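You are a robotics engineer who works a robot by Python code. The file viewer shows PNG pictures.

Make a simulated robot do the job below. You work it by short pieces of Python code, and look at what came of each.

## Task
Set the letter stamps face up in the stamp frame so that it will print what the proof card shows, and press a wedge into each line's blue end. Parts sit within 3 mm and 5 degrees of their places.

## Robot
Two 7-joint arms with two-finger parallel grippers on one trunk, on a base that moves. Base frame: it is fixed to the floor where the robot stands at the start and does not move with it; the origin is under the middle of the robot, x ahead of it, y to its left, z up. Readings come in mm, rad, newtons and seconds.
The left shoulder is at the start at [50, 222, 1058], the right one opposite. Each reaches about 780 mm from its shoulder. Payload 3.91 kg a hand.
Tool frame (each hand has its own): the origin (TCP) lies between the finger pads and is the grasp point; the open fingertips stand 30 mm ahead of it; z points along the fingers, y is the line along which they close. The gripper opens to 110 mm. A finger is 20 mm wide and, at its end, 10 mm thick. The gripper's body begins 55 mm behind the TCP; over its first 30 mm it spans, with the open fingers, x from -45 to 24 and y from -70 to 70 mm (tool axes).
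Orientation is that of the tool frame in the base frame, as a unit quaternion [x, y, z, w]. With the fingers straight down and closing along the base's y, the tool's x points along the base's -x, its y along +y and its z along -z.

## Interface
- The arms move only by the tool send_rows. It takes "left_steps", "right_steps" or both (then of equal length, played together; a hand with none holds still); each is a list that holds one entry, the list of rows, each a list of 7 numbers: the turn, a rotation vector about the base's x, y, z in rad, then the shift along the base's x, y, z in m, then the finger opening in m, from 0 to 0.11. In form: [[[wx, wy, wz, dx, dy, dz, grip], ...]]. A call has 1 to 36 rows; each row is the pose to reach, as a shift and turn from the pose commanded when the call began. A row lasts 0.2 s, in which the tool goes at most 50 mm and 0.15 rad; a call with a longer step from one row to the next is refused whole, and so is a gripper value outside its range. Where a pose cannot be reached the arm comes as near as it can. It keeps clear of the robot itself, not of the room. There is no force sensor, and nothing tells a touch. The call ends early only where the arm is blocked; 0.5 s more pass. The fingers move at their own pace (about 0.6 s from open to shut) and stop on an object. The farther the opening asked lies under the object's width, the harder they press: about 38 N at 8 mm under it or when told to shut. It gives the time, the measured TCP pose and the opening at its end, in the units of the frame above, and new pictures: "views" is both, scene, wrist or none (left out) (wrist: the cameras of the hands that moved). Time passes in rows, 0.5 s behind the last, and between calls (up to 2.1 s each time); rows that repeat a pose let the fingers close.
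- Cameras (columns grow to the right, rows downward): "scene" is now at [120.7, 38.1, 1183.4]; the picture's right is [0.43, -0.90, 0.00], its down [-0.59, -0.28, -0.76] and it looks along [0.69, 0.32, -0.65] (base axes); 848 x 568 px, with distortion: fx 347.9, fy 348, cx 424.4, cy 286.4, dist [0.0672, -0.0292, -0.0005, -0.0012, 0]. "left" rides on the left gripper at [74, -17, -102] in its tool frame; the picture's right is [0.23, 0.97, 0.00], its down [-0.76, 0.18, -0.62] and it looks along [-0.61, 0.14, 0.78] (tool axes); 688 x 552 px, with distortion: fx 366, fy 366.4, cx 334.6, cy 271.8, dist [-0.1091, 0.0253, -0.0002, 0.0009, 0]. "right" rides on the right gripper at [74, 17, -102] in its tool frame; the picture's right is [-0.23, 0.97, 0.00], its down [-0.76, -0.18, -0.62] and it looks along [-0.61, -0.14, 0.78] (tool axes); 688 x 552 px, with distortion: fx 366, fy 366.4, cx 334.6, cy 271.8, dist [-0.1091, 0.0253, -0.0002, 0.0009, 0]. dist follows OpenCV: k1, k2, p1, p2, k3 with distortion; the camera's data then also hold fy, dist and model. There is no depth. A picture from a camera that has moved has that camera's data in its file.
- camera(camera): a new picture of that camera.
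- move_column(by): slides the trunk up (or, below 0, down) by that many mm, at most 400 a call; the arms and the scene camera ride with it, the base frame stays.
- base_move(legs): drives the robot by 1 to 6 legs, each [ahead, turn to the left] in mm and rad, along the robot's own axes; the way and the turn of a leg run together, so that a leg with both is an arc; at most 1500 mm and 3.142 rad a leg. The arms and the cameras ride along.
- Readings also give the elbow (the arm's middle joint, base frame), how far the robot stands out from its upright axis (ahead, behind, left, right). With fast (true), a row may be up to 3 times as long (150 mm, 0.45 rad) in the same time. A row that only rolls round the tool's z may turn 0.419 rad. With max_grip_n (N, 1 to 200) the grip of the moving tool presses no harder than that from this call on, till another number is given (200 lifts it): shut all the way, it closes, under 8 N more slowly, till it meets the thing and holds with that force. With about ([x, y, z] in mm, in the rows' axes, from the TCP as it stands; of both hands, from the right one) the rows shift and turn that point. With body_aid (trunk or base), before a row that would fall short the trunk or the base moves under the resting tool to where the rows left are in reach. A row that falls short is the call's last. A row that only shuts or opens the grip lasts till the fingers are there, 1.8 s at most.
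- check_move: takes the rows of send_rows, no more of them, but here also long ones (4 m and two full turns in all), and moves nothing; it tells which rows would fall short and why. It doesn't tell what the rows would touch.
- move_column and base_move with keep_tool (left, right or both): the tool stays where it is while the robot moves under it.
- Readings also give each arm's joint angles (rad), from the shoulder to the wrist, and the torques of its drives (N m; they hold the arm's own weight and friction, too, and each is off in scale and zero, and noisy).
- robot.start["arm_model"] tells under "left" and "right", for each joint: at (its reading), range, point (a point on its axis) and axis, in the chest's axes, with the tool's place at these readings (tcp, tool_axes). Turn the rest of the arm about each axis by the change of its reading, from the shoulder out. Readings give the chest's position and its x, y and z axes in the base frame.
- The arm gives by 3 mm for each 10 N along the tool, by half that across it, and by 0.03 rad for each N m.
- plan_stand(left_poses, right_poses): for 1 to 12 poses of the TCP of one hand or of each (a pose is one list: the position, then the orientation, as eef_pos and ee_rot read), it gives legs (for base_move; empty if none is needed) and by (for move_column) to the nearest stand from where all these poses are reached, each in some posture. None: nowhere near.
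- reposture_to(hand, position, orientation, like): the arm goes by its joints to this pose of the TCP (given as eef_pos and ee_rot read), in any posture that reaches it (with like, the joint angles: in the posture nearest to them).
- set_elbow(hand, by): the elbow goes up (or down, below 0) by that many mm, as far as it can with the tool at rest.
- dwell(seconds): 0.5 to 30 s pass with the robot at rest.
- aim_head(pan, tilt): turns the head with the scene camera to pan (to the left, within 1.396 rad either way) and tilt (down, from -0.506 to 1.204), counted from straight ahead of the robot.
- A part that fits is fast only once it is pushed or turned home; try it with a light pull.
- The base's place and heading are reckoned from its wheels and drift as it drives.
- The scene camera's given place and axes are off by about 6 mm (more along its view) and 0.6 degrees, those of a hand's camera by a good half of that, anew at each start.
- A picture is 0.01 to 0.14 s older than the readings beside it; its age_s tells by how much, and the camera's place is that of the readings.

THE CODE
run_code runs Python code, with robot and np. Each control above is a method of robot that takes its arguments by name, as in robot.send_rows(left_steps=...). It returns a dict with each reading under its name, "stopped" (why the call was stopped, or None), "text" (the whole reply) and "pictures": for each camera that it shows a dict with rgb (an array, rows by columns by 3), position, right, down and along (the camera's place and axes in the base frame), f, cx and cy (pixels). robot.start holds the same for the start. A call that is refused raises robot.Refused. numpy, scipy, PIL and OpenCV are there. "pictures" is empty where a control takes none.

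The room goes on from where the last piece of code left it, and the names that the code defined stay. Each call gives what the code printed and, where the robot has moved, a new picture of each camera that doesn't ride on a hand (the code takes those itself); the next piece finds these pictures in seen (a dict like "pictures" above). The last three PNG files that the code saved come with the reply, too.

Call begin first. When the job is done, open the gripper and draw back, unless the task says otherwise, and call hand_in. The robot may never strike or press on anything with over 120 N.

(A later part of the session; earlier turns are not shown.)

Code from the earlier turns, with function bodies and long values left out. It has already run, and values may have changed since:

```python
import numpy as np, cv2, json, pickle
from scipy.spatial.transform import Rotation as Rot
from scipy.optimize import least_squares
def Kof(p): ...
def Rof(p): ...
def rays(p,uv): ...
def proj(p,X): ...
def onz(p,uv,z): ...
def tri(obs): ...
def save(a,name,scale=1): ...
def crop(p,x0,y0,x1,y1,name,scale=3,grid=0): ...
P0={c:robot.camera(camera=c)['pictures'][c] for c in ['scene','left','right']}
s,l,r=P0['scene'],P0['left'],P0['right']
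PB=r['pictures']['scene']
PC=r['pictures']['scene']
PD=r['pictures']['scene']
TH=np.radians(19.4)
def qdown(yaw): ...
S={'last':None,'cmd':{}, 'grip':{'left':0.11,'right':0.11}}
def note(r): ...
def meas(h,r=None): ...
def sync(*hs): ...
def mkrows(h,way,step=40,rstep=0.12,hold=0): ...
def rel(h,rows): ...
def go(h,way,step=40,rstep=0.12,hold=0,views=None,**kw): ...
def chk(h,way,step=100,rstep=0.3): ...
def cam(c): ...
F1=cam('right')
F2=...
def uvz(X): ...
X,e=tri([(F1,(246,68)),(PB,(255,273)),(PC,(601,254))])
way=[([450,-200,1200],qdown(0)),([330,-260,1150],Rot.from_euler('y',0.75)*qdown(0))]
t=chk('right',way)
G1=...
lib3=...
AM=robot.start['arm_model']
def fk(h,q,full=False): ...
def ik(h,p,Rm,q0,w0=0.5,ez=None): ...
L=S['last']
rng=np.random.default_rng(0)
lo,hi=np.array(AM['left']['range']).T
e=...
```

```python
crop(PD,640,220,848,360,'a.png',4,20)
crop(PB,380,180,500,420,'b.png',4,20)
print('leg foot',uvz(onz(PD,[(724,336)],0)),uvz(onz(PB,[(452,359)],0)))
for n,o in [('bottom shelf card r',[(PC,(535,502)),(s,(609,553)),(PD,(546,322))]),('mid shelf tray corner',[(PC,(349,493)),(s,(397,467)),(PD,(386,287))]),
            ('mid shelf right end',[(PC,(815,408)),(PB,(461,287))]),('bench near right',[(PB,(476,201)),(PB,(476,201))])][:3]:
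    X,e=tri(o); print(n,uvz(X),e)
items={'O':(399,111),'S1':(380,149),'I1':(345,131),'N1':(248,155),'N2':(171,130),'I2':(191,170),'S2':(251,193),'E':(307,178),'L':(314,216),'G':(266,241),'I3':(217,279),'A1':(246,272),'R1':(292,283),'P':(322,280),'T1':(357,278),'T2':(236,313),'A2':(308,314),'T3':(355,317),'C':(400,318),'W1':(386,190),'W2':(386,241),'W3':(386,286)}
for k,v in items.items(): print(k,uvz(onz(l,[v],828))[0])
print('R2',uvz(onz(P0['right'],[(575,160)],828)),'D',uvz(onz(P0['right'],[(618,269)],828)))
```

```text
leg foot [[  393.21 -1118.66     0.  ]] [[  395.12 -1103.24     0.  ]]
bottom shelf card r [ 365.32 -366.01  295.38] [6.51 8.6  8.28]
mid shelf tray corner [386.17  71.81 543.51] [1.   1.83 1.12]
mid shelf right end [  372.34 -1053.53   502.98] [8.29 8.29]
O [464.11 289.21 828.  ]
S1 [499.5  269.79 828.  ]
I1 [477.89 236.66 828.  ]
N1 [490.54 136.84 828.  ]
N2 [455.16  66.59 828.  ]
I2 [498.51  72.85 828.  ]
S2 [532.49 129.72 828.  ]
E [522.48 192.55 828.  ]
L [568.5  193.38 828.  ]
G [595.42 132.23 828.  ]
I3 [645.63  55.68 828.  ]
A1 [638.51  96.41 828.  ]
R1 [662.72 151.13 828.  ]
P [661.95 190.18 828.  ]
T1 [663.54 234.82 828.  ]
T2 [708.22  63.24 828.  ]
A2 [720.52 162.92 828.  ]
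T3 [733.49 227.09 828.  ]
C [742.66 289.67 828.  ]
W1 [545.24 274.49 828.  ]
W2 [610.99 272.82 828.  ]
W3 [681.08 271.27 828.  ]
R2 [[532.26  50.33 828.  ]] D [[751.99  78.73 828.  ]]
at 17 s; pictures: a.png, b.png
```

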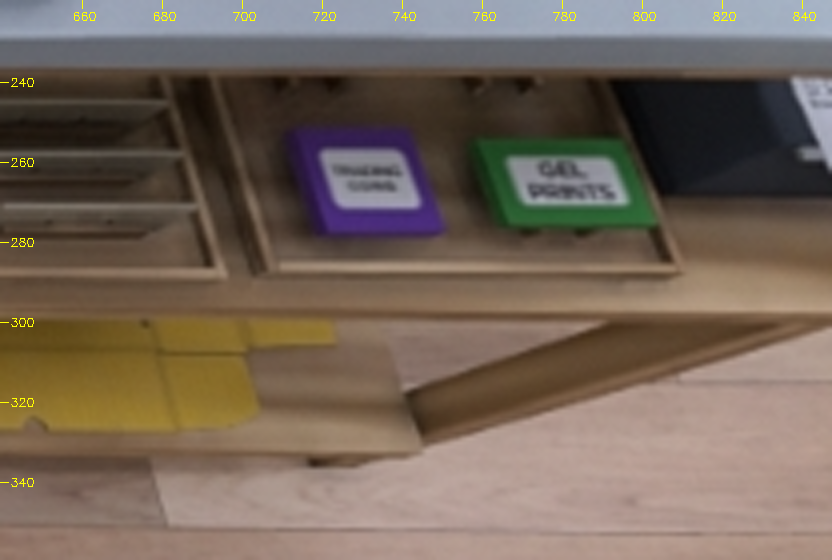

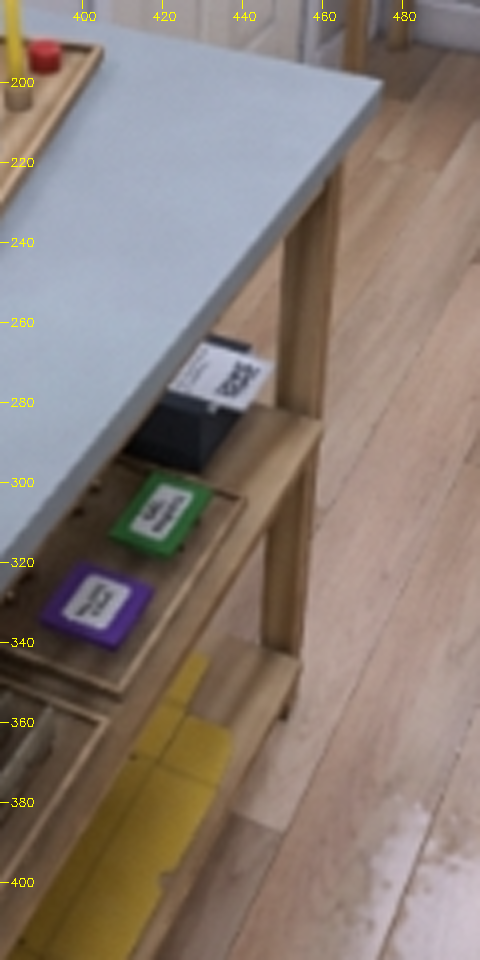

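```python
crop(l,0,0,480,110,'a.png',2,20)
print(uvz(l['position']),uvz(PD['position']),uvz(s['position']))
def slope(p,uv):
    d=uvz(rays(p,uv)); o=uvz(p['position']); return o,(d[:,0]/-d[:,2])
for n,uv in [('top',[(0,88),(300,42),(620,19)]),('mid',[(0,69),(300,24),(420,8)])]:
    o,k=slope(l,uv); print(n,o,k*1000,[o[0]+k*(o[2]-z) for z in (800,520,250)])
for n,uv in [('top',[(424,231)]),('mid',[(424,296)]),('bot',[(424,333)])]:
    o,k=slope(PD,uv); print(n,o,k*1000,[o[0]+k*(o[2]-z) for z in (800,520,250,100)])
for n,uv in [('top',[(424,381)]),('mid',[(424,482)]),('bot',[(424,541)])]:
    o,k=slope(s,uv); print(n,o,k*1000,[o[0]+k*(o[2]-z) for z in (800,520,250,100)])
```

```text
[ 366.15  238.63 1186.6 ] [  95.85  -13.82 1294.9 ] [ 126.5    -4.16 1183.4 ]
top [ 366.15  238.63 1186.6 ] [65.59 83.79 94.85] [array([391.51, 398.55, 402.82]), array([409.87, 422.01, 429.38]), array([427.58, 444.63, 454.99])]
mid [ 366.15  238.63 1186.6 ] [23.35 45.72 41.4 ] [array([375.18, 383.83, 382.16]), array([381.72, 396.63, 393.75]), array([388.02, 408.97, 404.92])]
top [  95.85  -13.82 1294.9 ] [583.66] [array([384.7]), array([548.13]), array([705.72]), array([793.27])]
mid [  95.85  -13.82 1294.9 ] [357.31] [array([272.68]), array([372.73]), array([469.2]), array([522.8])]
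bot [  95.85  -13.82 1294.9 ] [242.35] [array([215.79]), array([283.65]), array([349.09]), array([385.44])]
top [ 126.5    -4.16 1183.4 ] [681.28] [array([387.7]), array([578.46]), array([762.41]), array([864.6])]
mid [ 126.5    -4.16 1183.4 ] [374.36] [array([270.03]), array([374.85]), array([475.93]), array([532.08])]
bot [ 126.5    -4.16 1183.4 ] [248.94] [array([221.95]), array([291.65]), array([358.87]), array([396.21])]
at 17 s; pictures: a.png
```

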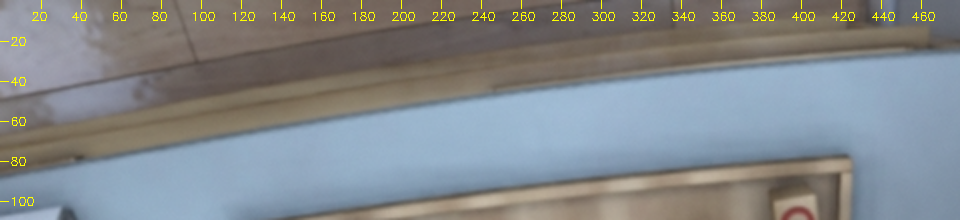

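```python
go('right',[([330,-260,1150],qdown(0))])
r=note(robot.base_move(legs=[[0,-0.918],[210,0]])); print(r['text'])
```

```text
time_s: 22.2
left_eef_pos: [629.1, -212.3, 1233.0]
left_ee_rot: [0.438, 0.899, 0.001, -0.002]
left_width: 109.9
left_joint angles: [-0.054, 2.124, 0.41, 1.834, 2.201, -1.716, 0.443]
left_joint torques: [6.78, 7.99, 4.64, -3.62, 0.03, -0.07, -0.07]
left_elbow: [548.0, 60.8, 1372.1]
right_eef_pos: [129.1, -589.9, 1149.3]
right_ee_rot: [0.436, 0.9, 0.002, -0.002]
right_width: 110.0
right_joint angles: [2.395, 1.141, -2.014, 2.161, -1.127, 1.66, -2.18]
right_joint torques: [7.36, -3.86, 4.49, -1.75, 0.11, 0.02, 0.05]
right_elbow: [-159.2, -585.6, 1305.1]
trunk travel left (down, up): [-451.0, 32.0]
robot x, y, heading: [128.6, -168.7, -0.907]
stands out: [389.0, 293.0, 544.0, 553.0]
chest position: [132.6, -169.2, 1208.9]
chest axes: [[0.6169, -0.787, -0.0028], [0.7871, 0.6169, 0.0], [0.0017, -0.0022, 1.0]]
head pan, tilt: [0.33, 1.201]
at 22 s; pictures: scene
```

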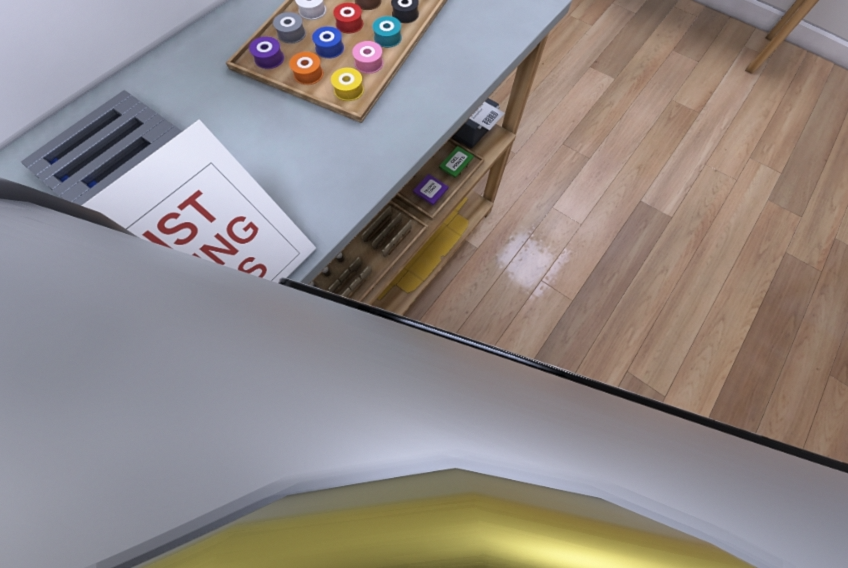

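```python
hd=S['last']['robot x, y, heading'][2]
r=note(robot.base_move(legs=[[0,TH+np.pi/2-hd]])); print(r['text'])
r=note(robot.aim_head(pan=-1.1,tilt=0.8))
```

```text
time_s: 29.0
left_eef_pos: [-314.0, 57.1, 1234.2]
left_ee_rot: [0.8, -0.6, -0.002, -0.001]
left_width: 109.9
left_joint angles: [-0.052, 2.122, 0.41, 1.836, 2.199, -1.714, 0.445]
left_joint torques: [6.2, 7.97, 4.53, -3.59, -0.03, 0.05, -0.01]
left_elbow: [-339.2, -225.5, 1368.0]
right_eef_pos: [288.6, 222.1, 1149.9]
right_ee_rot: [0.8, -0.599, 0.0, 0.0]
right_width: 110.0
right_joint angles: [2.393, 1.143, -2.012, 2.162, -1.129, 1.662, -2.178]
right_joint torques: [7.7, -3.19, 4.39, -1.63, 0.0, -0.01, 0.05]
right_elbow: [556.5, 115.0, 1306.1]
trunk travel left (down, up): [-451.0, 32.0]
robot x, y, heading: [132.0, -165.8, 1.853]
stands out: [385.0, 293.0, 544.0, 553.0]
chest position: [130.5, -167.3, 1208.4]
chest axes: [[-0.2794, 0.9602, 0.0001], [-0.9602, -0.2794, -0.0001], [0.0, -0.0001, 1.0]]
head pan, tilt: [0.33, 1.201]
at 31 s; pictures: scene
```

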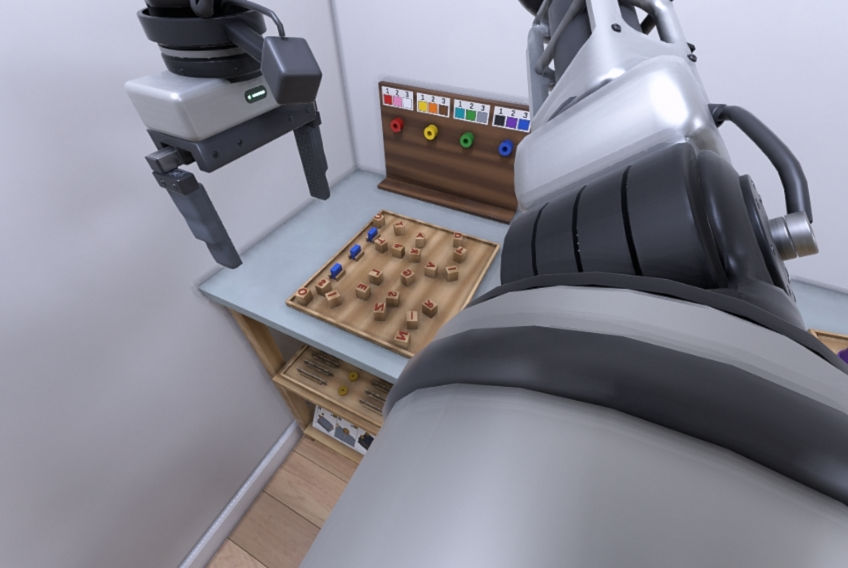

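```python
def chest(r=None):
    r=r or S['last']; return np.array(r['chest position']),np.array(r['chest axes']).T
c,Rc=chest()
qL=np.array([-0.45,0.35,0,1.3,0,-0.8,0]); x,R=fk('left',qL); print(x)
try:
    r=note(robot.reposture_to(hand='left',position=[float(v) for v in c+Rc@x],orientation=[float(v) for v in Rot.from_matrix(Rc@R).as_quat()],like=[float(v) for v in qL])); print(r['text'])
except Exception as e: print(e)
sync()
H1=cam('scene')
print(uvz(onz(H1,[(286,302),(385,209),(500,245),(199,286)],810)))
print(uvz(onz(PC,[(149,431),(213,275),(361,260),(371,395)],810)))
print(uvz(onz(H1,[(199,286),(370,362)],798)))
```

```text
[ 165.85  414.5  -640.98]
time_s: 35.2
left_eef_pos: [-313.8, -123.0, 567.9]
left_ee_rot: [0.74, -0.655, -0.11, 0.108]
left_width: 109.9
left_joint angles: [-0.449, 0.358, -0.01, 1.299, 0.007, -0.805, 0.007]
left_joint torques: [0.61, 4.26, 1.54, 3.1, -0.17, -0.03, 0.0]
left_elbow: [-169.0, -308.8, 948.4]
right_eef_pos: [288.9, 222.0, 1150.0]
right_ee_rot: [0.8, -0.599, 0.0, 0.0]
right_width: 110.0
right_joint angles: [2.393, 1.143, -2.011, 2.161, -1.127, 1.662, -2.178]
right_joint torques: [7.5, -4.07, 4.35, -1.72, 0.02, -0.05, 0.06]
right_elbow: [553.2, 112.3, 1303.7]
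trunk travel left (down, up): [-451.0, 32.0]
robot x, y, heading: [132.0, -165.8, 1.853]
stands out: [377.0, 293.0, 486.0, 553.0]
chest position: [130.5, -167.3, 1208.2]
chest axes: [[-0.2786, 0.9604, 0.0], [-0.9604, -0.2786, 0.0], [0.0, 0.0, 1.0]]
head pan, tilt: [-1.098, 0.801]
[[455.26 304.96 810.  ]
 [819.47 282.44 810.  ]
 [796.79 -32.01 810.  ]
 [420.89 490.42 810.  ]]
[[439.48 323.06 810.  ]
 [795.57 318.56 810.  ]
 [789.83  -4.16 810.  ]
 [432.31  -0.42 810.  ]]
[[427.27 504.79 798.  ]
 [408.81  91.82 798.  ]]
at 35 s; pictures: scene
```

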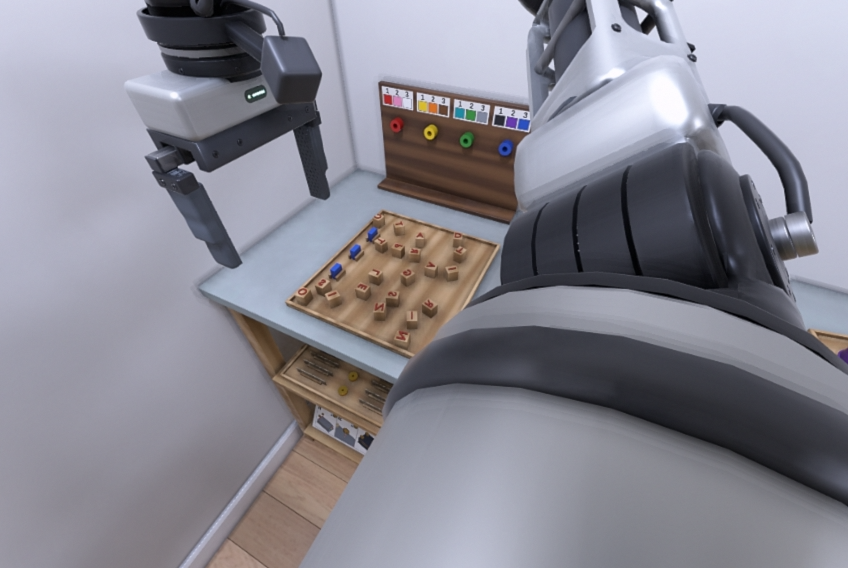

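```python
lib4=r'''
def Rz(a): return Rot.from_euler('z',a)
def o2b(X,T=None):
    T=S['T'] if T is None else T
    return Rz(-T[0]).apply(np.array(X,float))+[T[1],T[2],0]
def b2o(X,T=None):
    T=S['T'] if T is None else T
    return Rz(T[0]).apply(np.array(X,float)-[T[1],T[2],0])
def RB(psi,tilt=0):  # bench-frame tool orientation, psi in degrees; tilt about the closing line
    return qdown(np.radians(psi))*Rot.from_euler('y',np.radians(tilt))
def wayO(way):
    out=[]
    for w in way:
        w=list(w)
        if w[0] is not None: w[0]=b2o(w[0])
        if len(w)>1 and w[1] is not None: w[1]=Rz(S['T'][0])*(w[1] if isinstance(w[1],Rot) else RB(w[1]))
        out.append(w)
    return out
def goB(way,**kw): return go('right',wayO(way),**kw)
def chkB(way,**kw): return chk('right',wayO(way),**kw)
def cmdB(): p,R=S['cmd']['right']; return o2b(p),Rz(-S['T'][0])*R
def measB(): p,R=meas('right'); return o2b(p),Rz(-S['T'][0])*R
def psiof(R): y=R.apply([0,1,0]); return np.degrees(np.arctan2(-y[0],y[1]))
def picB(p,T=None):
    T=S['T'] if T is None else T
    q=dict(p); q['position']=o2b(p['position'],T)
    for k in ('right','down','along'): q[k]=Rz(-T[0]).apply(np.array(p[k],float))
    return q
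def stat():
    L=S['last']; p,R=measB(); b=L['robot x, y, heading']
    print('tcp',p,'psi %.1f'%psiof(R),'w',L['right_width'],'q',np.array(L['right_joint angles']),'elbow',o2b(L['right_elbow']),'base',o2b([b[0],b[1],0])[:2],'hd %.1f'%np.degrees(b[2]-S['T'][0]),'chest z',L['chest position'][2])
'''
open('lib4.py','w').write(lib4); exec(lib4)
def fit2d(A,B):
    # B = Rz(-a) A + t
    A=np.array(A)[:,:2];B=np.array(B)[:,:2]; a=A-A.mean(0);b=B-B.mean(0)
    ang=np.arctan2((a[:,0]*b[:,1]-a[:,1]*b[:,0]).sum(),(a*b).sum())
    t=B.mean(0)-Rz(ang).apply(np.r_[A.mean(0),0])[:2]
    return np.array([-ang,t[0],t[1]])
S['T']=fit2d(onz(H1,[(286,302),(385,209),(500,245)],810),[[439.5,323],[795.6,318.6],[789.8,-4.2]])
print(S['T'],np.degrees(S['T'][0])); stat()
way=[([520,100,1080],60),([600,120,1020],0)]
t=chkB(way); print(t)
if t.startswith('every'):
    goB(way); stat(); V=[cam('right')]; save(V[-1]['rgb'],'a.png',1.5)
```

```text
[ 0.3  -7.7   0.25] 17.139883621322213
tcp [ 333.79  127.25 1150.  ] psi 89.2 w 110.0 q [ 2.39  1.14 -2.01  2.16 -1.13  1.66 -2.18] elbow [ 554.03  -55.47 1303.7 ] base [  69.58 -197.08] hd 89.0 chest z 1208.2
every row is in reach
tcp [ 600.09  119.01 1020.5 ] psi -0.2 w 110.0 q [ 2.19  1.7  -2.11  1.72 -1.63  1.66 -1.54] elbow [ 583.5  -165.54 1186.8 ] base [  69.58 -197.08] hd 89.0 chest z 1206.8
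at 39 s; pictures: scene, a.png
```

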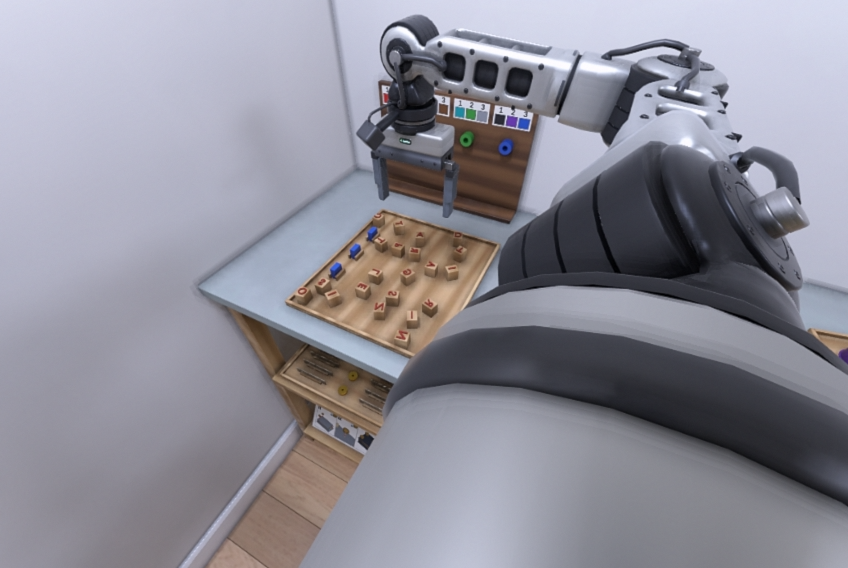

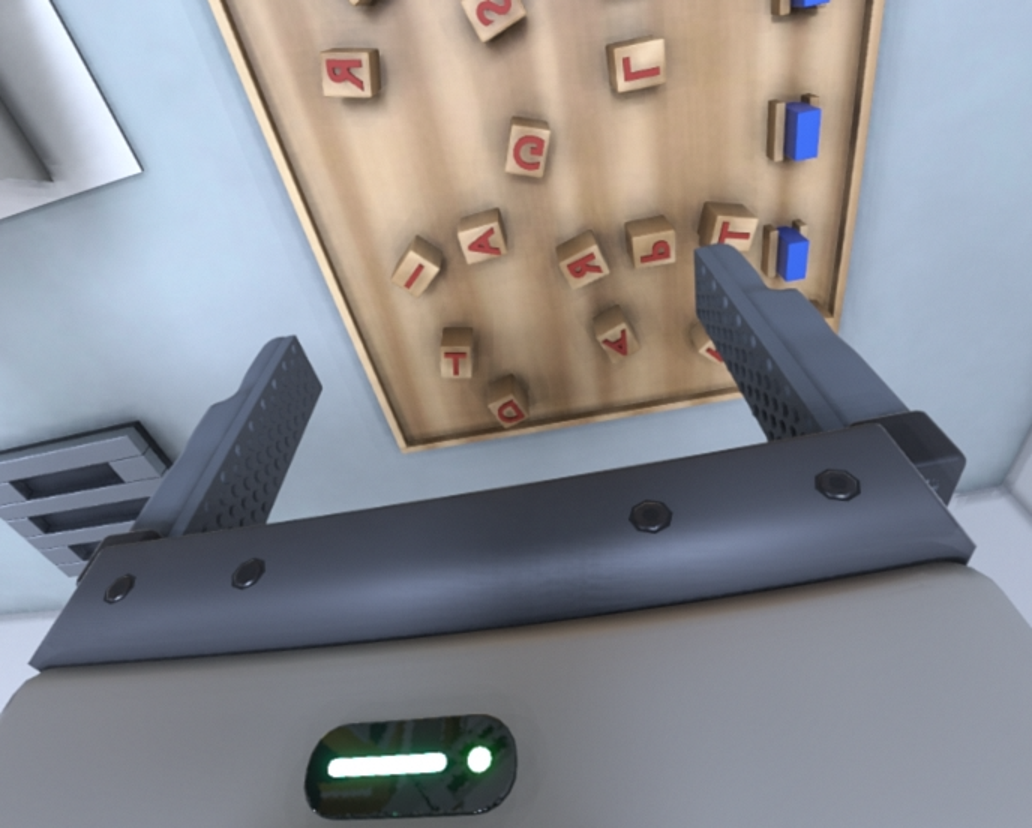

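```python
r=note(robot.base_move(legs=[[150,0]])); sync(); stat()
V=[]
poses=[([560,200,1040],RB(0,15)),([620,200,1000],RB(0,0)),([700,230,960],RB(0,0)),([620,170,1000],RB(90,0)),([600,150,1030],RB(90,20)),([620,170,1000],RB(-90,0)),([620,230,1020],RB(-90,15)),([600,170,1000],RB(-150,0))]
for p,R in poses:
    t=chkB([(p,R)])
    if not t.startswith('every'): print(p,t); continue
    goB([(p,R)]); stat(); V.append(cam('right'))
pickle.dump(V,open('V.pkl','wb'))
def mosaic(ims,name,cols=2):
    while len(ims)%cols: ims=ims+[np.zeros_like(ims[0])]
    save(np.vstack([np.hstack(ims[i:i+cols]) for i in range(0,len(ims),cols)]),name)
mosaic([v['rgb'][:380] for v in V],'a.png')
```

```text
tcp [ 601.55  266.95 1018.9 ] psi -0.0 w 110.0 q [ 2.19  1.7  -2.11  1.72 -1.63  1.66 -1.54] elbow [ 590.93  -19.96 1187.4 ] base [ 69.78 -46.45] hd 88.9 chest z 1206.9
tcp [ 558.73  201.04 1040.9 ] psi -0.0 w 110.0 q [ 2.11  1.93 -1.88  1.89 -1.42  1.81 -1.55] elbow [ 576.35  -78.78 1158.  ] base [ 70.22 -48.06] hd 89.0 chest z 1207.1
tcp [ 622.05  201.08 1000.4 ] psi -0.0 w 110.0 q [ 2.    1.93 -1.91  1.83 -1.69  1.67 -1.66] elbow [ 575.63  -82.12 1166.5 ] base [ 70.19 -48.15] hd 89.0 chest z 1207.1
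tcp [701.35 229.16 961.4 ] psi 0.1 w 110.0 q [ 1.98  1.74 -2.09  1.4  -1.62  1.46 -1.91] elbow [ 589.17  -35.85 1186.  ] base [ 70.22 -48.06] hd 89.0 chest z 1207.4
[620, 170, 1000] right hand would fall short: row 6 (row 6: joint 7 at its end (1 is at the shoulder); short by 18.0 mm and 0.279 rad; another posture of the arm reaches the last pose; with body_aid the robot looks for a place from which the rows are in reach)
[600, 150, 1030] right hand would fall short: row 6 (row 6: joint 7 at its end (1 is at the shoulder); short by 13.0 mm and 0.157 rad; another posture of the arm reaches the last pose; with body_aid the robot looks for a place from which the rows are in reach)
tcp [ 620.84  170.69 1001.7 ] psi -90.3 w 110.0 q [ 2.02  2.04 -1.87  1.91 -1.72  1.73 -0.12] elbow [ 566.08 -108.68 1147.5 ] base [ 70.19 -48.15] hd 89.0 chest z 1203.6
tcp [ 621.48  230.77 1020.4 ] psi -90.1 w 110.0 q [ 2.15  2.01 -1.93  1.89 -1.71  1.55 -0.12] elbow [ 568.71  -96.41 1140.9 ] base [ 70.22 -48.06] hd 89.0 chest z 1206.3
tcp [599.92 169.71 999.7 ] psi -150.2 w 110.0 q [ 2.02  2.05 -1.89  1.99 -1.72  1.74  0.99] elbow [ 559.71 -113.73 1145.2 ] base [ 70.22 -48.06] hd 89.0 chest z 1204.6
at 50 s; pictures: scene, a.png
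```

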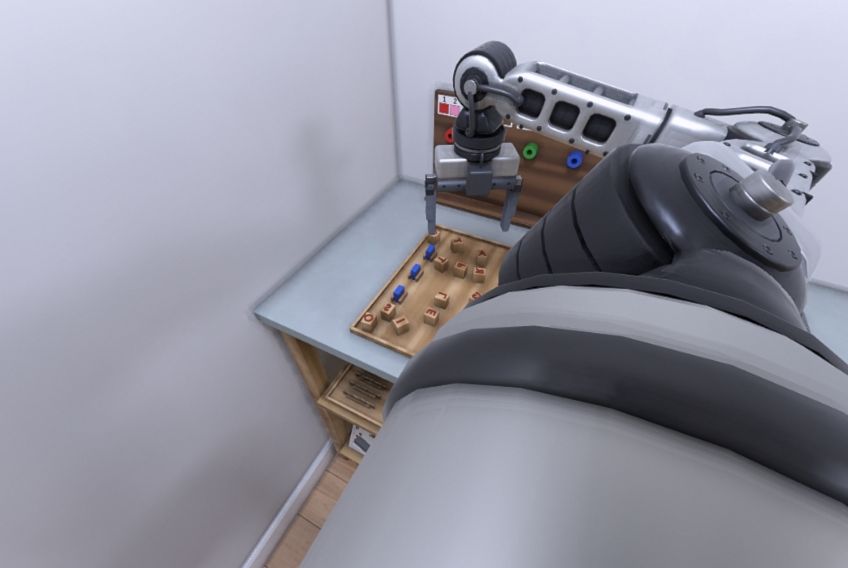

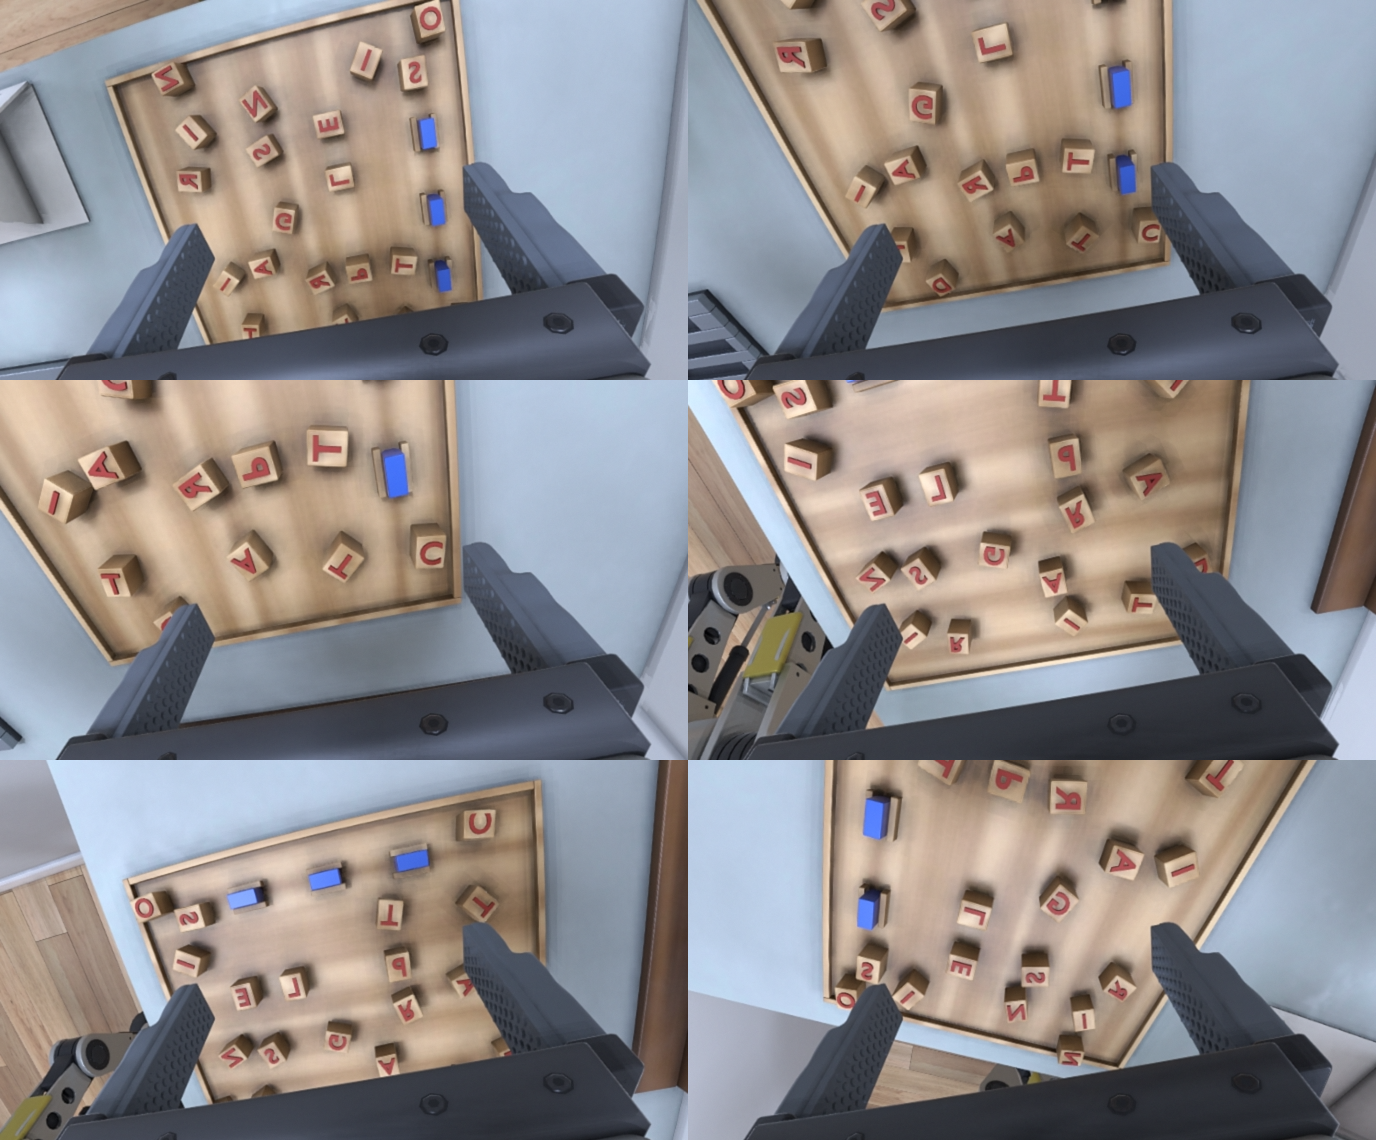

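```python
from scipy import ndimage as ndi
def redblobs(p,minA=40):
    a=p['rgb'].astype(float); R_,G_,B_=a[...,0],a[...,1],a[...,2]
    red=(R_-G_)/(R_+G_+10)
    m=(red>0.27)&(R_>90)&((G_-B_)<14)
    lab,n=ndi.label(ndi.binary_closing(m,iterations=1)); out=[]
    for i in range(1,n+1):
        ys,xs=np.nonzero(lab==i)
        if len(ys)<minA or ys.min()<3 or xs.min()<3 or xs.max()>684: continue
        out.append(np.c_[xs,ys])
    return out
VB=[picB(v) for v in V]
for i,v in enumerate(VB):
    bl=redblobs(v); print(i,len(bl))
    print(np.array([np.r_[onz(v,b,830).mean(0)[:2],len(b)] for b in bl]).round(1).tolist())
def ortho(p,u0,u1,v0,v1,z,res=0.25):
    us=np.arange(u1,u0,-res); vs=np.arange(v1,v0,-res)
    U,Vv=np.meshgrid(us,vs,indexing='ij')
    X=np.stack([U,Vv,np.full_like(U,z)],-1).reshape(-1,3)
    Xc=(X-p['position'])@Rof(p); x=Xc[:,0]/Xc[:,2]; y=Xc[:,1]/Xc[:,2]; k1,k2,p1,p2,_=p['dist']; r2=x*x+y*y
    f=1+k1*r2+k2*r2*r2; xd=x*f+2*p1*x*y+p2*(r2+2*x*x); yd=y*f+p1*(r2+2*y*y)+2*p2*x*y
    mx=(xd*p['f']+p['cx']).reshape(U.shape).astype(np.float32); my=(yd*p['fy']+p['cy']).reshape(U.shape).astype(np.float32)
    return cv2.remap(p['rgb'],mx,my,cv2.INTER_CUBIC)
save(ortho(VB[0],420,800,-10,330,830,0.4),'a.png'); save(ortho(VB[2],600,800,0,330,830,0.3),'b.png')
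```

```text
0 15
[[458.2, 289.1, 169.0], [477.2, 234.3, 49.0], [493.9, 271.1, 90.0], [449.1, 67.8, 165.0], [488.2, 136.8, 143.0], [520.4, 193.6, 98.0], [496.6, 73.1, 45.0], [527.7, 130.9, 68.0], [535.1, 55.8, 114.0], [568.4, 191.1, 55.0], [592.9, 132.8, 107.0], [659.4, 233.1, 57.0], [635.6, 98.5, 87.0], [661.5, 192.8, 94.0], [661.1, 149.8, 105.0]]
1 12
[[571.5, 189.3, 136.0], [539.1, 55.1, 250.0], [596.1, 131.8, 222.0], [662.6, 231.8, 115.0], [639.0, 97.5, 150.0], [664.7, 191.4, 145.0], [664.3, 148.8, 173.0], [647.9, 53.7, 49.0], [741.1, 287.2, 96.0], [720.8, 163.1, 110.0], [739.4, 226.2, 62.0], [758.5, 85.1, 105.0]]
2 9
[[659.4, 232.0, 217.0], [635.1, 98.0, 294.0], [661.3, 191.5, 277.0], [660.8, 148.9, 313.0], [644.4, 54.3, 122.0], [737.8, 286.7, 194.0], [716.6, 163.2, 218.0], [735.1, 226.0, 155.0], [704.9, 60.9, 134.0]]
3 15
[[492.1, 274.0, 212.0], [657.5, 193.1, 204.0], [474.1, 237.4, 90.0], [712.3, 163.9, 219.0], [564.2, 192.5, 98.0], [516.2, 196.1, 154.0], [656.2, 150.1, 196.0], [587.5, 133.9, 141.0], [752.8, 88.5, 75.0], [522.3, 133.4, 79.0], [482.8, 139.4, 137.0], [629.6, 99.1, 125.0], [699.2, 61.3, 91.0], [638.2, 54.8, 43.0], [528.3, 56.9, 93.0]]
4 14
[[733.5, 289.1, 167.0], [730.8, 228.3, 117.0], [453.4, 289.8, 119.0], [654.9, 233.8, 88.0], [489.5, 271.8, 78.0], [656.9, 193.8, 112.0], [563.8, 191.2, 49.0], [710.5, 164.8, 91.0], [515.8, 194.1, 79.0], [656.4, 150.5, 120.0], [587.8, 133.3, 83.0], [483.2, 136.7, 90.0], [522.6, 131.5, 45.0], [630.9, 99.1, 86.0]]
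5 13
[[659.1, 196.5, 252.0], [658.6, 153.9, 276.0], [632.9, 102.5, 188.0], [642.4, 58.5, 84.0], [590.3, 136.5, 157.0], [566.3, 194.8, 75.0], [518.1, 197.3, 85.0], [491.7, 275.0, 86.0], [524.9, 133.9, 67.0], [532.1, 58.3, 103.0], [455.3, 293.0, 99.0], [485.2, 140.0, 93.0], [446.4, 70.4, 91.0]]
at 50 s; pictures: a.png, b.png
```

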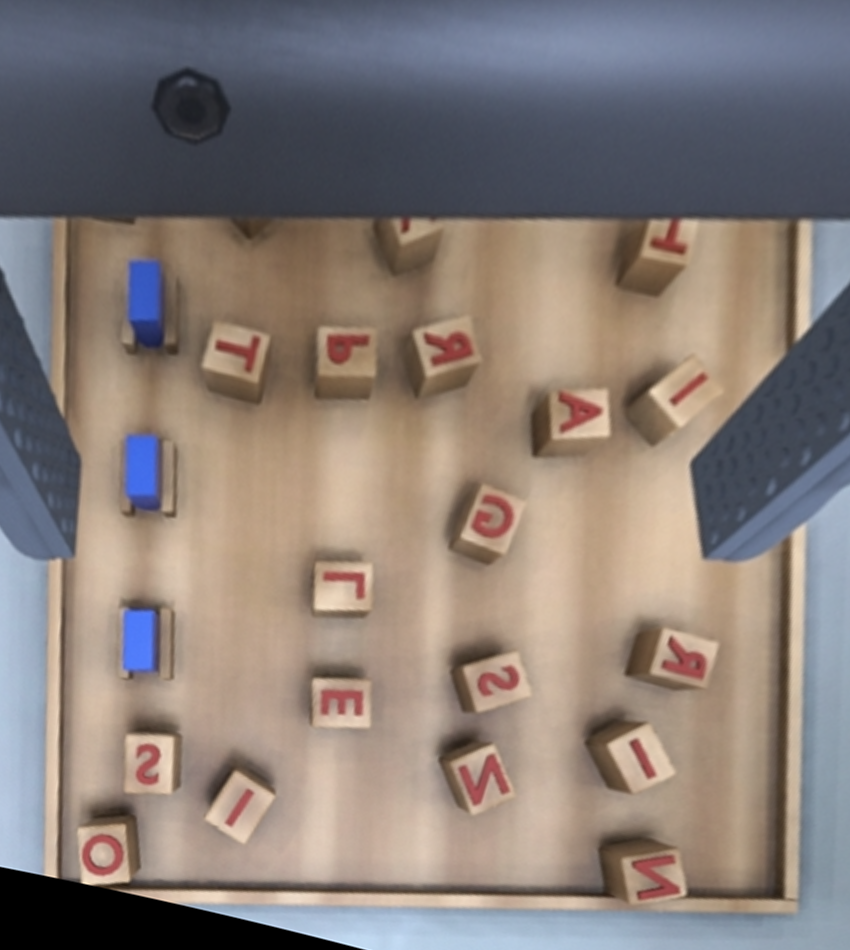

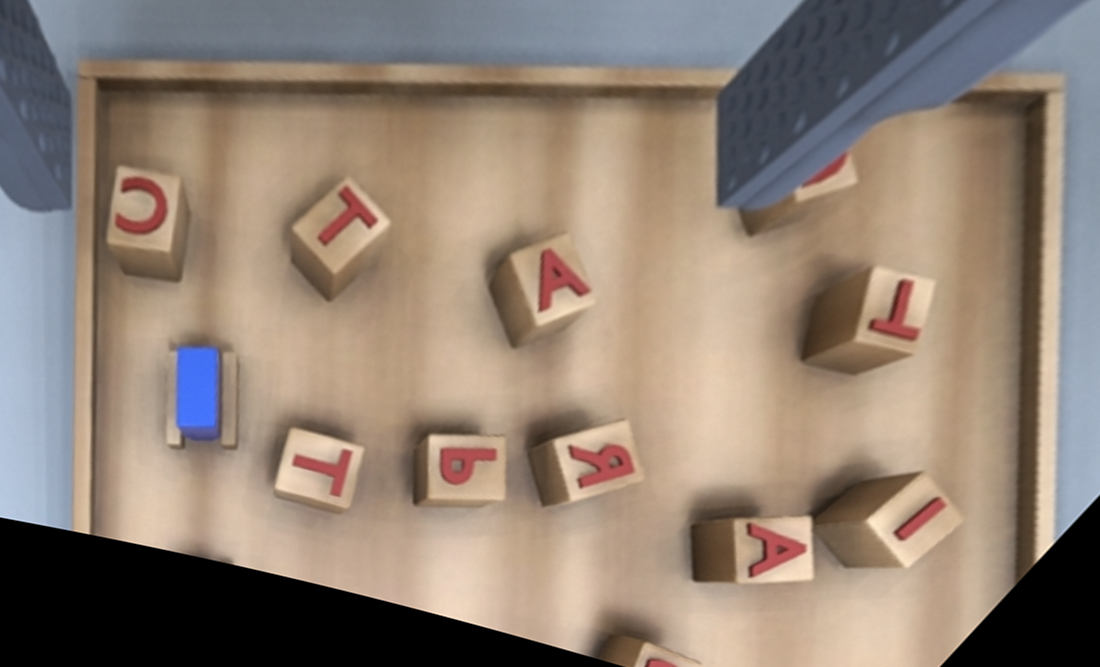

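```python
ref={'O':(456,290),'I1':(476,235),'S1':(492,272),'N2':(448,68),'N1':(486,138),'E':(518,195),'I2':(496,73),'S2':(525,132),'R2':(533,56),'L':(566,192),'G':(591,133),'T1':(659,233),'A1':(634,99),'P':(660,193),'R1':(660,150),'I3':(643,55),'C':(738,287),'A2':(716,163),'T3':(735,227),'D':(757,86),'T2':(702,61)}
names=list(ref); RP=np.array([ref[k] for k in names],float)
obs=[]
for i,v in enumerate(VB):
    for b in redblobs(v):
        X=onz(v,b,834); c=X.mean(0); j=np.argmin(np.linalg.norm(RP-c[:2],axis=1))
        if np.linalg.norm(RP[j]-c[:2])<12 and not (i==3 and names[j] in('D',)): obs.append((i,j,proj(v,c)[0]))
def corr(p,he,dp=np.zeros(6)):
    R=Rof(p); q=dict(p); R2=Rot.from_rotvec(dp[3:]).as_matrix()@R@Rot.from_rotvec(he[3:]).as_matrix()
    q['position']=p['position']+R@he[:3]+dp[:3]; q['right'],q['down'],q['along']=R2.T; return q
nv=len(VB); nn=len(names)
def res(x):
    he=x[:6]; z=x[6]; XY=x[7:7+2*nn].reshape(-1,2); dp=x[7+2*nn:].reshape(-1,6)
    cs=[corr(VB[i],he,dp[i]) for i in range(nv)]
    e=[(proj(cs[i],np.r_[XY[j],z])[0]-uv)/0.5 for i,j,uv in obs]
    return np.concatenate(e+[he[:3]/3,he[3:]/0.006,(dp[:,:3]/0.7).ravel(),(dp[:,3:]/0.002).ravel(),(XY-RP).ravel()/100])
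x0=np.r_[np.zeros(6),834,RP.ravel(),np.zeros(6*nv)]
sol=least_squares(res,x0,loss='soft_l1',x_scale='jac'); x=sol.x
cov=np.linalg.inv(sol.jac.T@sol.jac); sd=np.sqrt(np.diag(cov))
print('he',x[:3],np.degrees(x[3:6]),'z',x[6],'sd',sd[:3],np.degrees(sd[3:6]),sd[6])
print('rms px',np.sqrt(np.mean(sol.fun[:2*len(obs)]**2))*0.5)
dp=x[7+2*nn:].reshape(-1,6); print(np.c_[dp[:,:3],np.degrees(dp[:,3:])])
HE=x[:6].copy(); ZL=x[6]; LET={k:x[7+2*j:9+2*j] for j,k in enumerate(names)}; print(LET)
VC=[corr(VB[i],HE,dp[i]) for i in range(nv)]
import subprocess; print(subprocess.run('fc-list | head -30; find / -name "*.ttf" 2>/dev/null | head -30',shell=True,capture_output=True,text=True).stdout)
for v in V: print(v['meas'][0]-v['cmd'][0],np.degrees((v['meas'][1]*v['cmd'][1].inv()).as_rotvec()), v['meas'][1].inv().apply(v['position']-v['meas'][0]))
```

```text
he [ 3.05  0.89 -0.73] [ 0.41 -0.05 -0.06] z 830.1072765563715 sd [0.74 1.86 2.12] [0.16 0.18 0.24] 4.656129285886082
rms px 0.24716604178035584
[[ 0.38 -0.76 -0.07 -0.08 -0.05 -0.01]
 [-2.08  0.22  0.55  0.02  0.15 -0.1 ]
 [ 0.2   0.15  0.26  0.02 -0.03  0.02]
 [-0.02 -0.02 -0.25  0.05  0.01  0.87]
 [ 0.64  0.14 -0.13 -0.01 -0.09 -0.01]
 [-0.35  0.03 -0.27  0.03  0.03 -0.04]]
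{'O': array([457.42, 291.08]), 'I1': array([476.65, 236.15]), 'S1': array([493.64, 273.05]), 'N2': array([448.55,  68.98]), 'N1': array([487.52, 138.3 ]), 'E': array([519.92, 195.41]), 'I2': array([496.03,  74.47]), 'S2': array([526.99, 132.68]), 'R2': array([534.69,  57.19]), 'L': array([567.87, 192.59]), 'G': array([592.21, 134.59]), 'T1': array([659.  , 235.01]), 'A1': array([634.88, 100.48]), 'P': array([661.02, 194.57]), 'R1': array([660.5 , 151.74]), 'I3': array([644.12,  56.61]), 'C': array([737.63, 290.22]), 'A2': array([716.37, 166.19]), 'T3': array([735.05, 229.25]), 'D': array([753.97,  88.34]), 'T2': array([704.73,  63.81])}

[-1.52  0.62  0.9 ] [ 0.41 -0.07 -0.03] [  73.19   18.49 -102.06]
[1.64 1.64 0.4 ] [-0.23 -0.03 -0.  ] [  73.17   16.69 -102.62]
[ 1.54 -0.41  1.4 ] [-0.1  -0.13  0.11] [  74.31   17.87 -100.97]
[0.6 0.9 1.7] [ 0.25 -0.04 -0.31] [  74.24   17.22 -100.97]
[1.18 1.17 0.4 ] [-0.2   0.02 -0.06] [  72.81   15.81 -102.62]
[ 0.01 -0.3  -0.3 ] [-0.16 -0.2  -0.22] [  74.41   18.67 -103.1 ]
at 50 s; pictures: none, as the robot has not moved
```

```python
def posefit(p,he=None,z=None):
    he=HE if he is None else he; z=ZL if z is None else z
    q=corr(picB(p),he); A=[];B=[]
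    LP=np.array(list(LET.values()))
    for b in redblobs(q):
        c=onz(q,b,z).mean(0); j=np.argmin(np.linalg.norm(LP-c[:2],axis=1))
        if np.linalg.norm(LP[j]-c[:2])<9: A.append(c[:2]);B.append(LP[j])
    A=np.array(A);B=np.array(B)
    for k in range(2):
        T=fit2d(A,B); e=np.linalg.norm(o2b(np.c_[A,0*A[:,0]],T)[:,:2]-B,axis=1); ok=e<max(0.7,2.5*np.median(e)); A=A[ok];B=B[ok]
    T=fit2d(A,B); pos=o2b(q['position'],T); d=o2b(q['position']+q['along']*100,T)-pos
    return np.r_[pos,np.degrees(np.arctan2(d[1],d[0])),q['position'],np.degrees(np.arctan2(q['along'][1],q['along'][0])),np.median(e)]
print(posefit(V[-1])); print(posefit(cam('right')))
W=[]
for psi0 in [-150,-30,-150,-30]:
    goB([([620,170,1000],psi0)]); goB([([620,170,1000],-90)])
    a=cam('right'); print(psi0,posefit(a),a['age_s'])
    for k in range(2):
        note(robot.dwell(seconds=0.7)); a=cam('right'); print('   ',posefit(a),a['age_s'],S['last']['right_joint angles'])
    W.append(a)
```

```text
[ 673.69  188.02 1104.04 -163.2   674.17  187.87 1104.04 -163.14    0.18]
[ 673.67  188.   1104.04 -163.18  674.17  187.87 1104.04 -163.14    0.18]
-150 [ 640.82  241.29 1102.93 -103.2   641.1   243.32 1102.93 -102.86    0.24] 0.098
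    [ 640.99  242.1  1103.43 -103.11  641.51  241.93 1103.43 -103.01    0.19] 0.096 [2.002, 2.04, -1.883, 1.911, -1.728, 1.703, -0.127]
    [ 641.04  242.12 1103.43 -103.15  641.61  241.9  1103.43 -103.03    0.16] 0.095 [2.002, 2.04, -1.883, 1.911, -1.728, 1.703, -0.127]
-30 [ 640.51  242.28 1103.33 -103.15  641.52  242.65 1103.33 -103.27    0.19] 0.101
    [ 640.71  241.94 1103.33 -103.2   640.96  242.52 1103.33 -103.14    0.22] 0.099 [1.974, 2.033, -1.861, 1.913, -1.716, 1.698, -0.124]
    [ 640.76  241.93 1103.43 -103.2   640.96  242.52 1103.43 -103.13    0.24] 0.098 [1.974, 2.033, -1.861, 1.913, -1.716, 1.698, -0.124]
-150 [ 641.41  242.38 1103.83 -103.55  640.24  243.59 1103.83 -102.85    0.19] 0.103
    [ 640.49  242.62 1103.33 -103.03  639.94  242.63 1103.33 -102.89    0.2 ] 0.101 [1.981, 2.035, -1.869, 1.911, -1.719, 1.698, -0.124]
    [ 640.55  242.5  1103.33 -103.07  640.04  242.6  1103.33 -102.92    0.16] 0.1 [1.981, 2.035, -1.869, 1.911, -1.719, 1.698, -0.124]
-30 [ 639.61  242.69 1103.63 -102.56  642.17  242.03 1103.63 -103.36    0.21] 0.123
    [ 640.78  242.29 1102.83 -103.33  641.22  243.69 1102.83 -103.24    0.23] 0.121 [1.991, 2.035, -1.871, 1.911, -1.721, 1.707, -0.122]
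    [ 640.77  242.28 1102.93 -103.3   641.12  243.72 1102.93 -103.22    0.17] 0.119 [1.991, 2.035, -1.871, 1.911, -1.721, 1.707, -0.122]
at 72 s; pictures: scene
```

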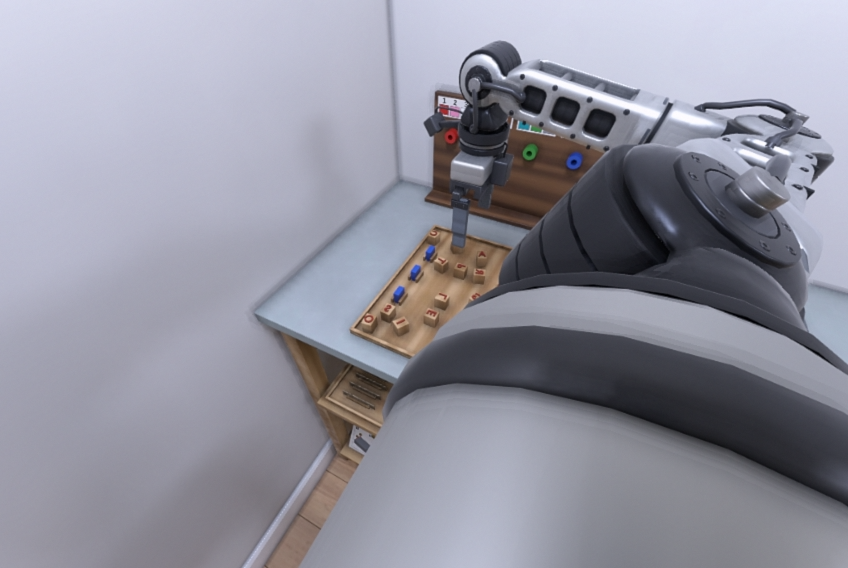

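```python
r=note(robot.set_elbow(hand='right',by=150)); stat()
def look(dw=0.7):
    note(robot.dwell(seconds=dw)); p=cam('right'); p['T']=np.array(S['T']); return p
V=[]
poses=[([620,170,1000],RB(-90,0)),([640,180,950],RB(-150,0)),([660,150,930],RB(-180,0)),([600,170,1000],RB(-180,-15)),([640,180,940],RB(-90,0)),([600,200,1000],RB(-90,20)),([660,170,930],RB(-30,0)),([560,200,1000],RB(0,20)),([540,240,950],RB(0,0)),([680,170,940],RB(30,0)),([640,170,1050],RB(30,0))]
for p,R in poses:
    t=chkB([(p,R)])
    if not t.startswith('every'): print(p,t); continue
    goB([(p,R)]); V.append(look()); stat()
pickle.dump(V,open('V2.pkl','wb'))
mosaic([v['rgb'][:380] for v in V],'a.png',3)
```

```text
tcp [ 620.04  169.78 1000.1 ] psi -90.1 w 110.0 q [ 0.73  2.08 -1.15  1.91 -1.31  1.13 -0.15] elbow [ 560.81  -85.71 1308.1 ] base [ 70.22 -48.06] hd 89.0 chest z 1206.1
tcp [620.08 169.56 999.8 ] psi -90.1 w 110.0 q [ 0.73  2.08 -1.15  1.91 -1.31  1.13 -0.15] elbow [ 559.75  -86.11 1307.1 ] base [ 70.22 -48.06] hd 89.0 chest z 1206.1
tcp [640.55 180.31 950.5 ] psi -150.0 w 110.0 q [ 0.58  1.97 -1.16  1.78 -1.31  0.99  0.84] elbow [ 572.55  -56.47 1292.1 ] base [ 70.22 -48.06] hd 89.0 chest z 1206.1
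tcp [659.57 150.37 930.5 ] psi 180.0 w 110.0 q [ 0.56  1.99 -1.27  1.74 -1.25  0.89  1.25] elbow [ 570.81  -57.71 1298.  ] base [ 70.22 -48.06] hd 89.0 chest z 1206.5
tcp [ 600.43  171.33 1000.5 ] psi 179.9 w 110.0 q [ 0.67  2.05 -1.14  1.79 -0.99  1.19  1.2 ] elbow [ 561.94  -76.64 1308.8 ] base [ 70.22 -48.06] hd 89.0 chest z 1206.3
tcp [640.02 180.26 940.6 ] psi -89.9 w 110.0 q [ 0.71  1.93 -1.26  1.78 -1.38  1.02 -0.18] elbow [ 577.48  -58.83 1276.  ] base [ 70.22 -48.06] hd 89.0 chest z 1206.6
tcp [ 601.42  200.01 1000.7 ] psi -89.8 w 110.0 q [ 0.85  2.16 -1.31  2.05 -1.31  0.74 -0.17] elbow [ 549.72 -115.57 1310.  ] base [ 70.22 -48.06] hd 89.0 chest z 1206.6
tcp [659.85 170.27 932.  ] psi -30.0 w 110.0 q [ 0.81  1.92 -1.37  1.71 -1.38  1.02 -1.31] elbow [ 579.68  -65.26 1267.2 ] base [ 70.22 -48.06] hd 89.0 chest z 1207.5
tcp [ 561.37  199.08 1002.6 ] psi 0.0 w 110.0 q [ 0.95  1.92 -1.24  1.82 -1.08  1.33 -1.77] elbow [ 575.94  -70.6  1260.  ] base [ 70.22 -48.06] hd 89.0 chest z 1204.9
tcp [540.64 241.47 950.  ] psi -0.0 w 110.0 q [ 0.84  1.75 -1.16  1.99 -1.59  1.24 -1.32] elbow [ 586.69  -29.64 1237.4 ] base [ 70.22 -48.06] hd 89.0 chest z 1204.9
tcp [680.73 170.43 941.1 ] psi 29.8 w 110.0 q [ 0.89  1.9  -1.39  1.62 -1.36  1.09 -2.42] elbow [ 578.    -64.95 1262.  ] base [ 70.22 -48.06] hd 89.0 chest z 1209.3
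tcp [ 642.64  169.09 1050.7 ] psi 29.8 w 110.0 q [ 0.92  2.06 -1.11  1.81 -1.31  1.39 -2.32] elbow [ 560.85 -101.21 1289.8 ] base [ 70.22 -48.06] hd 89.0 chest z 1206.2
at 99 s; pictures: scene
```

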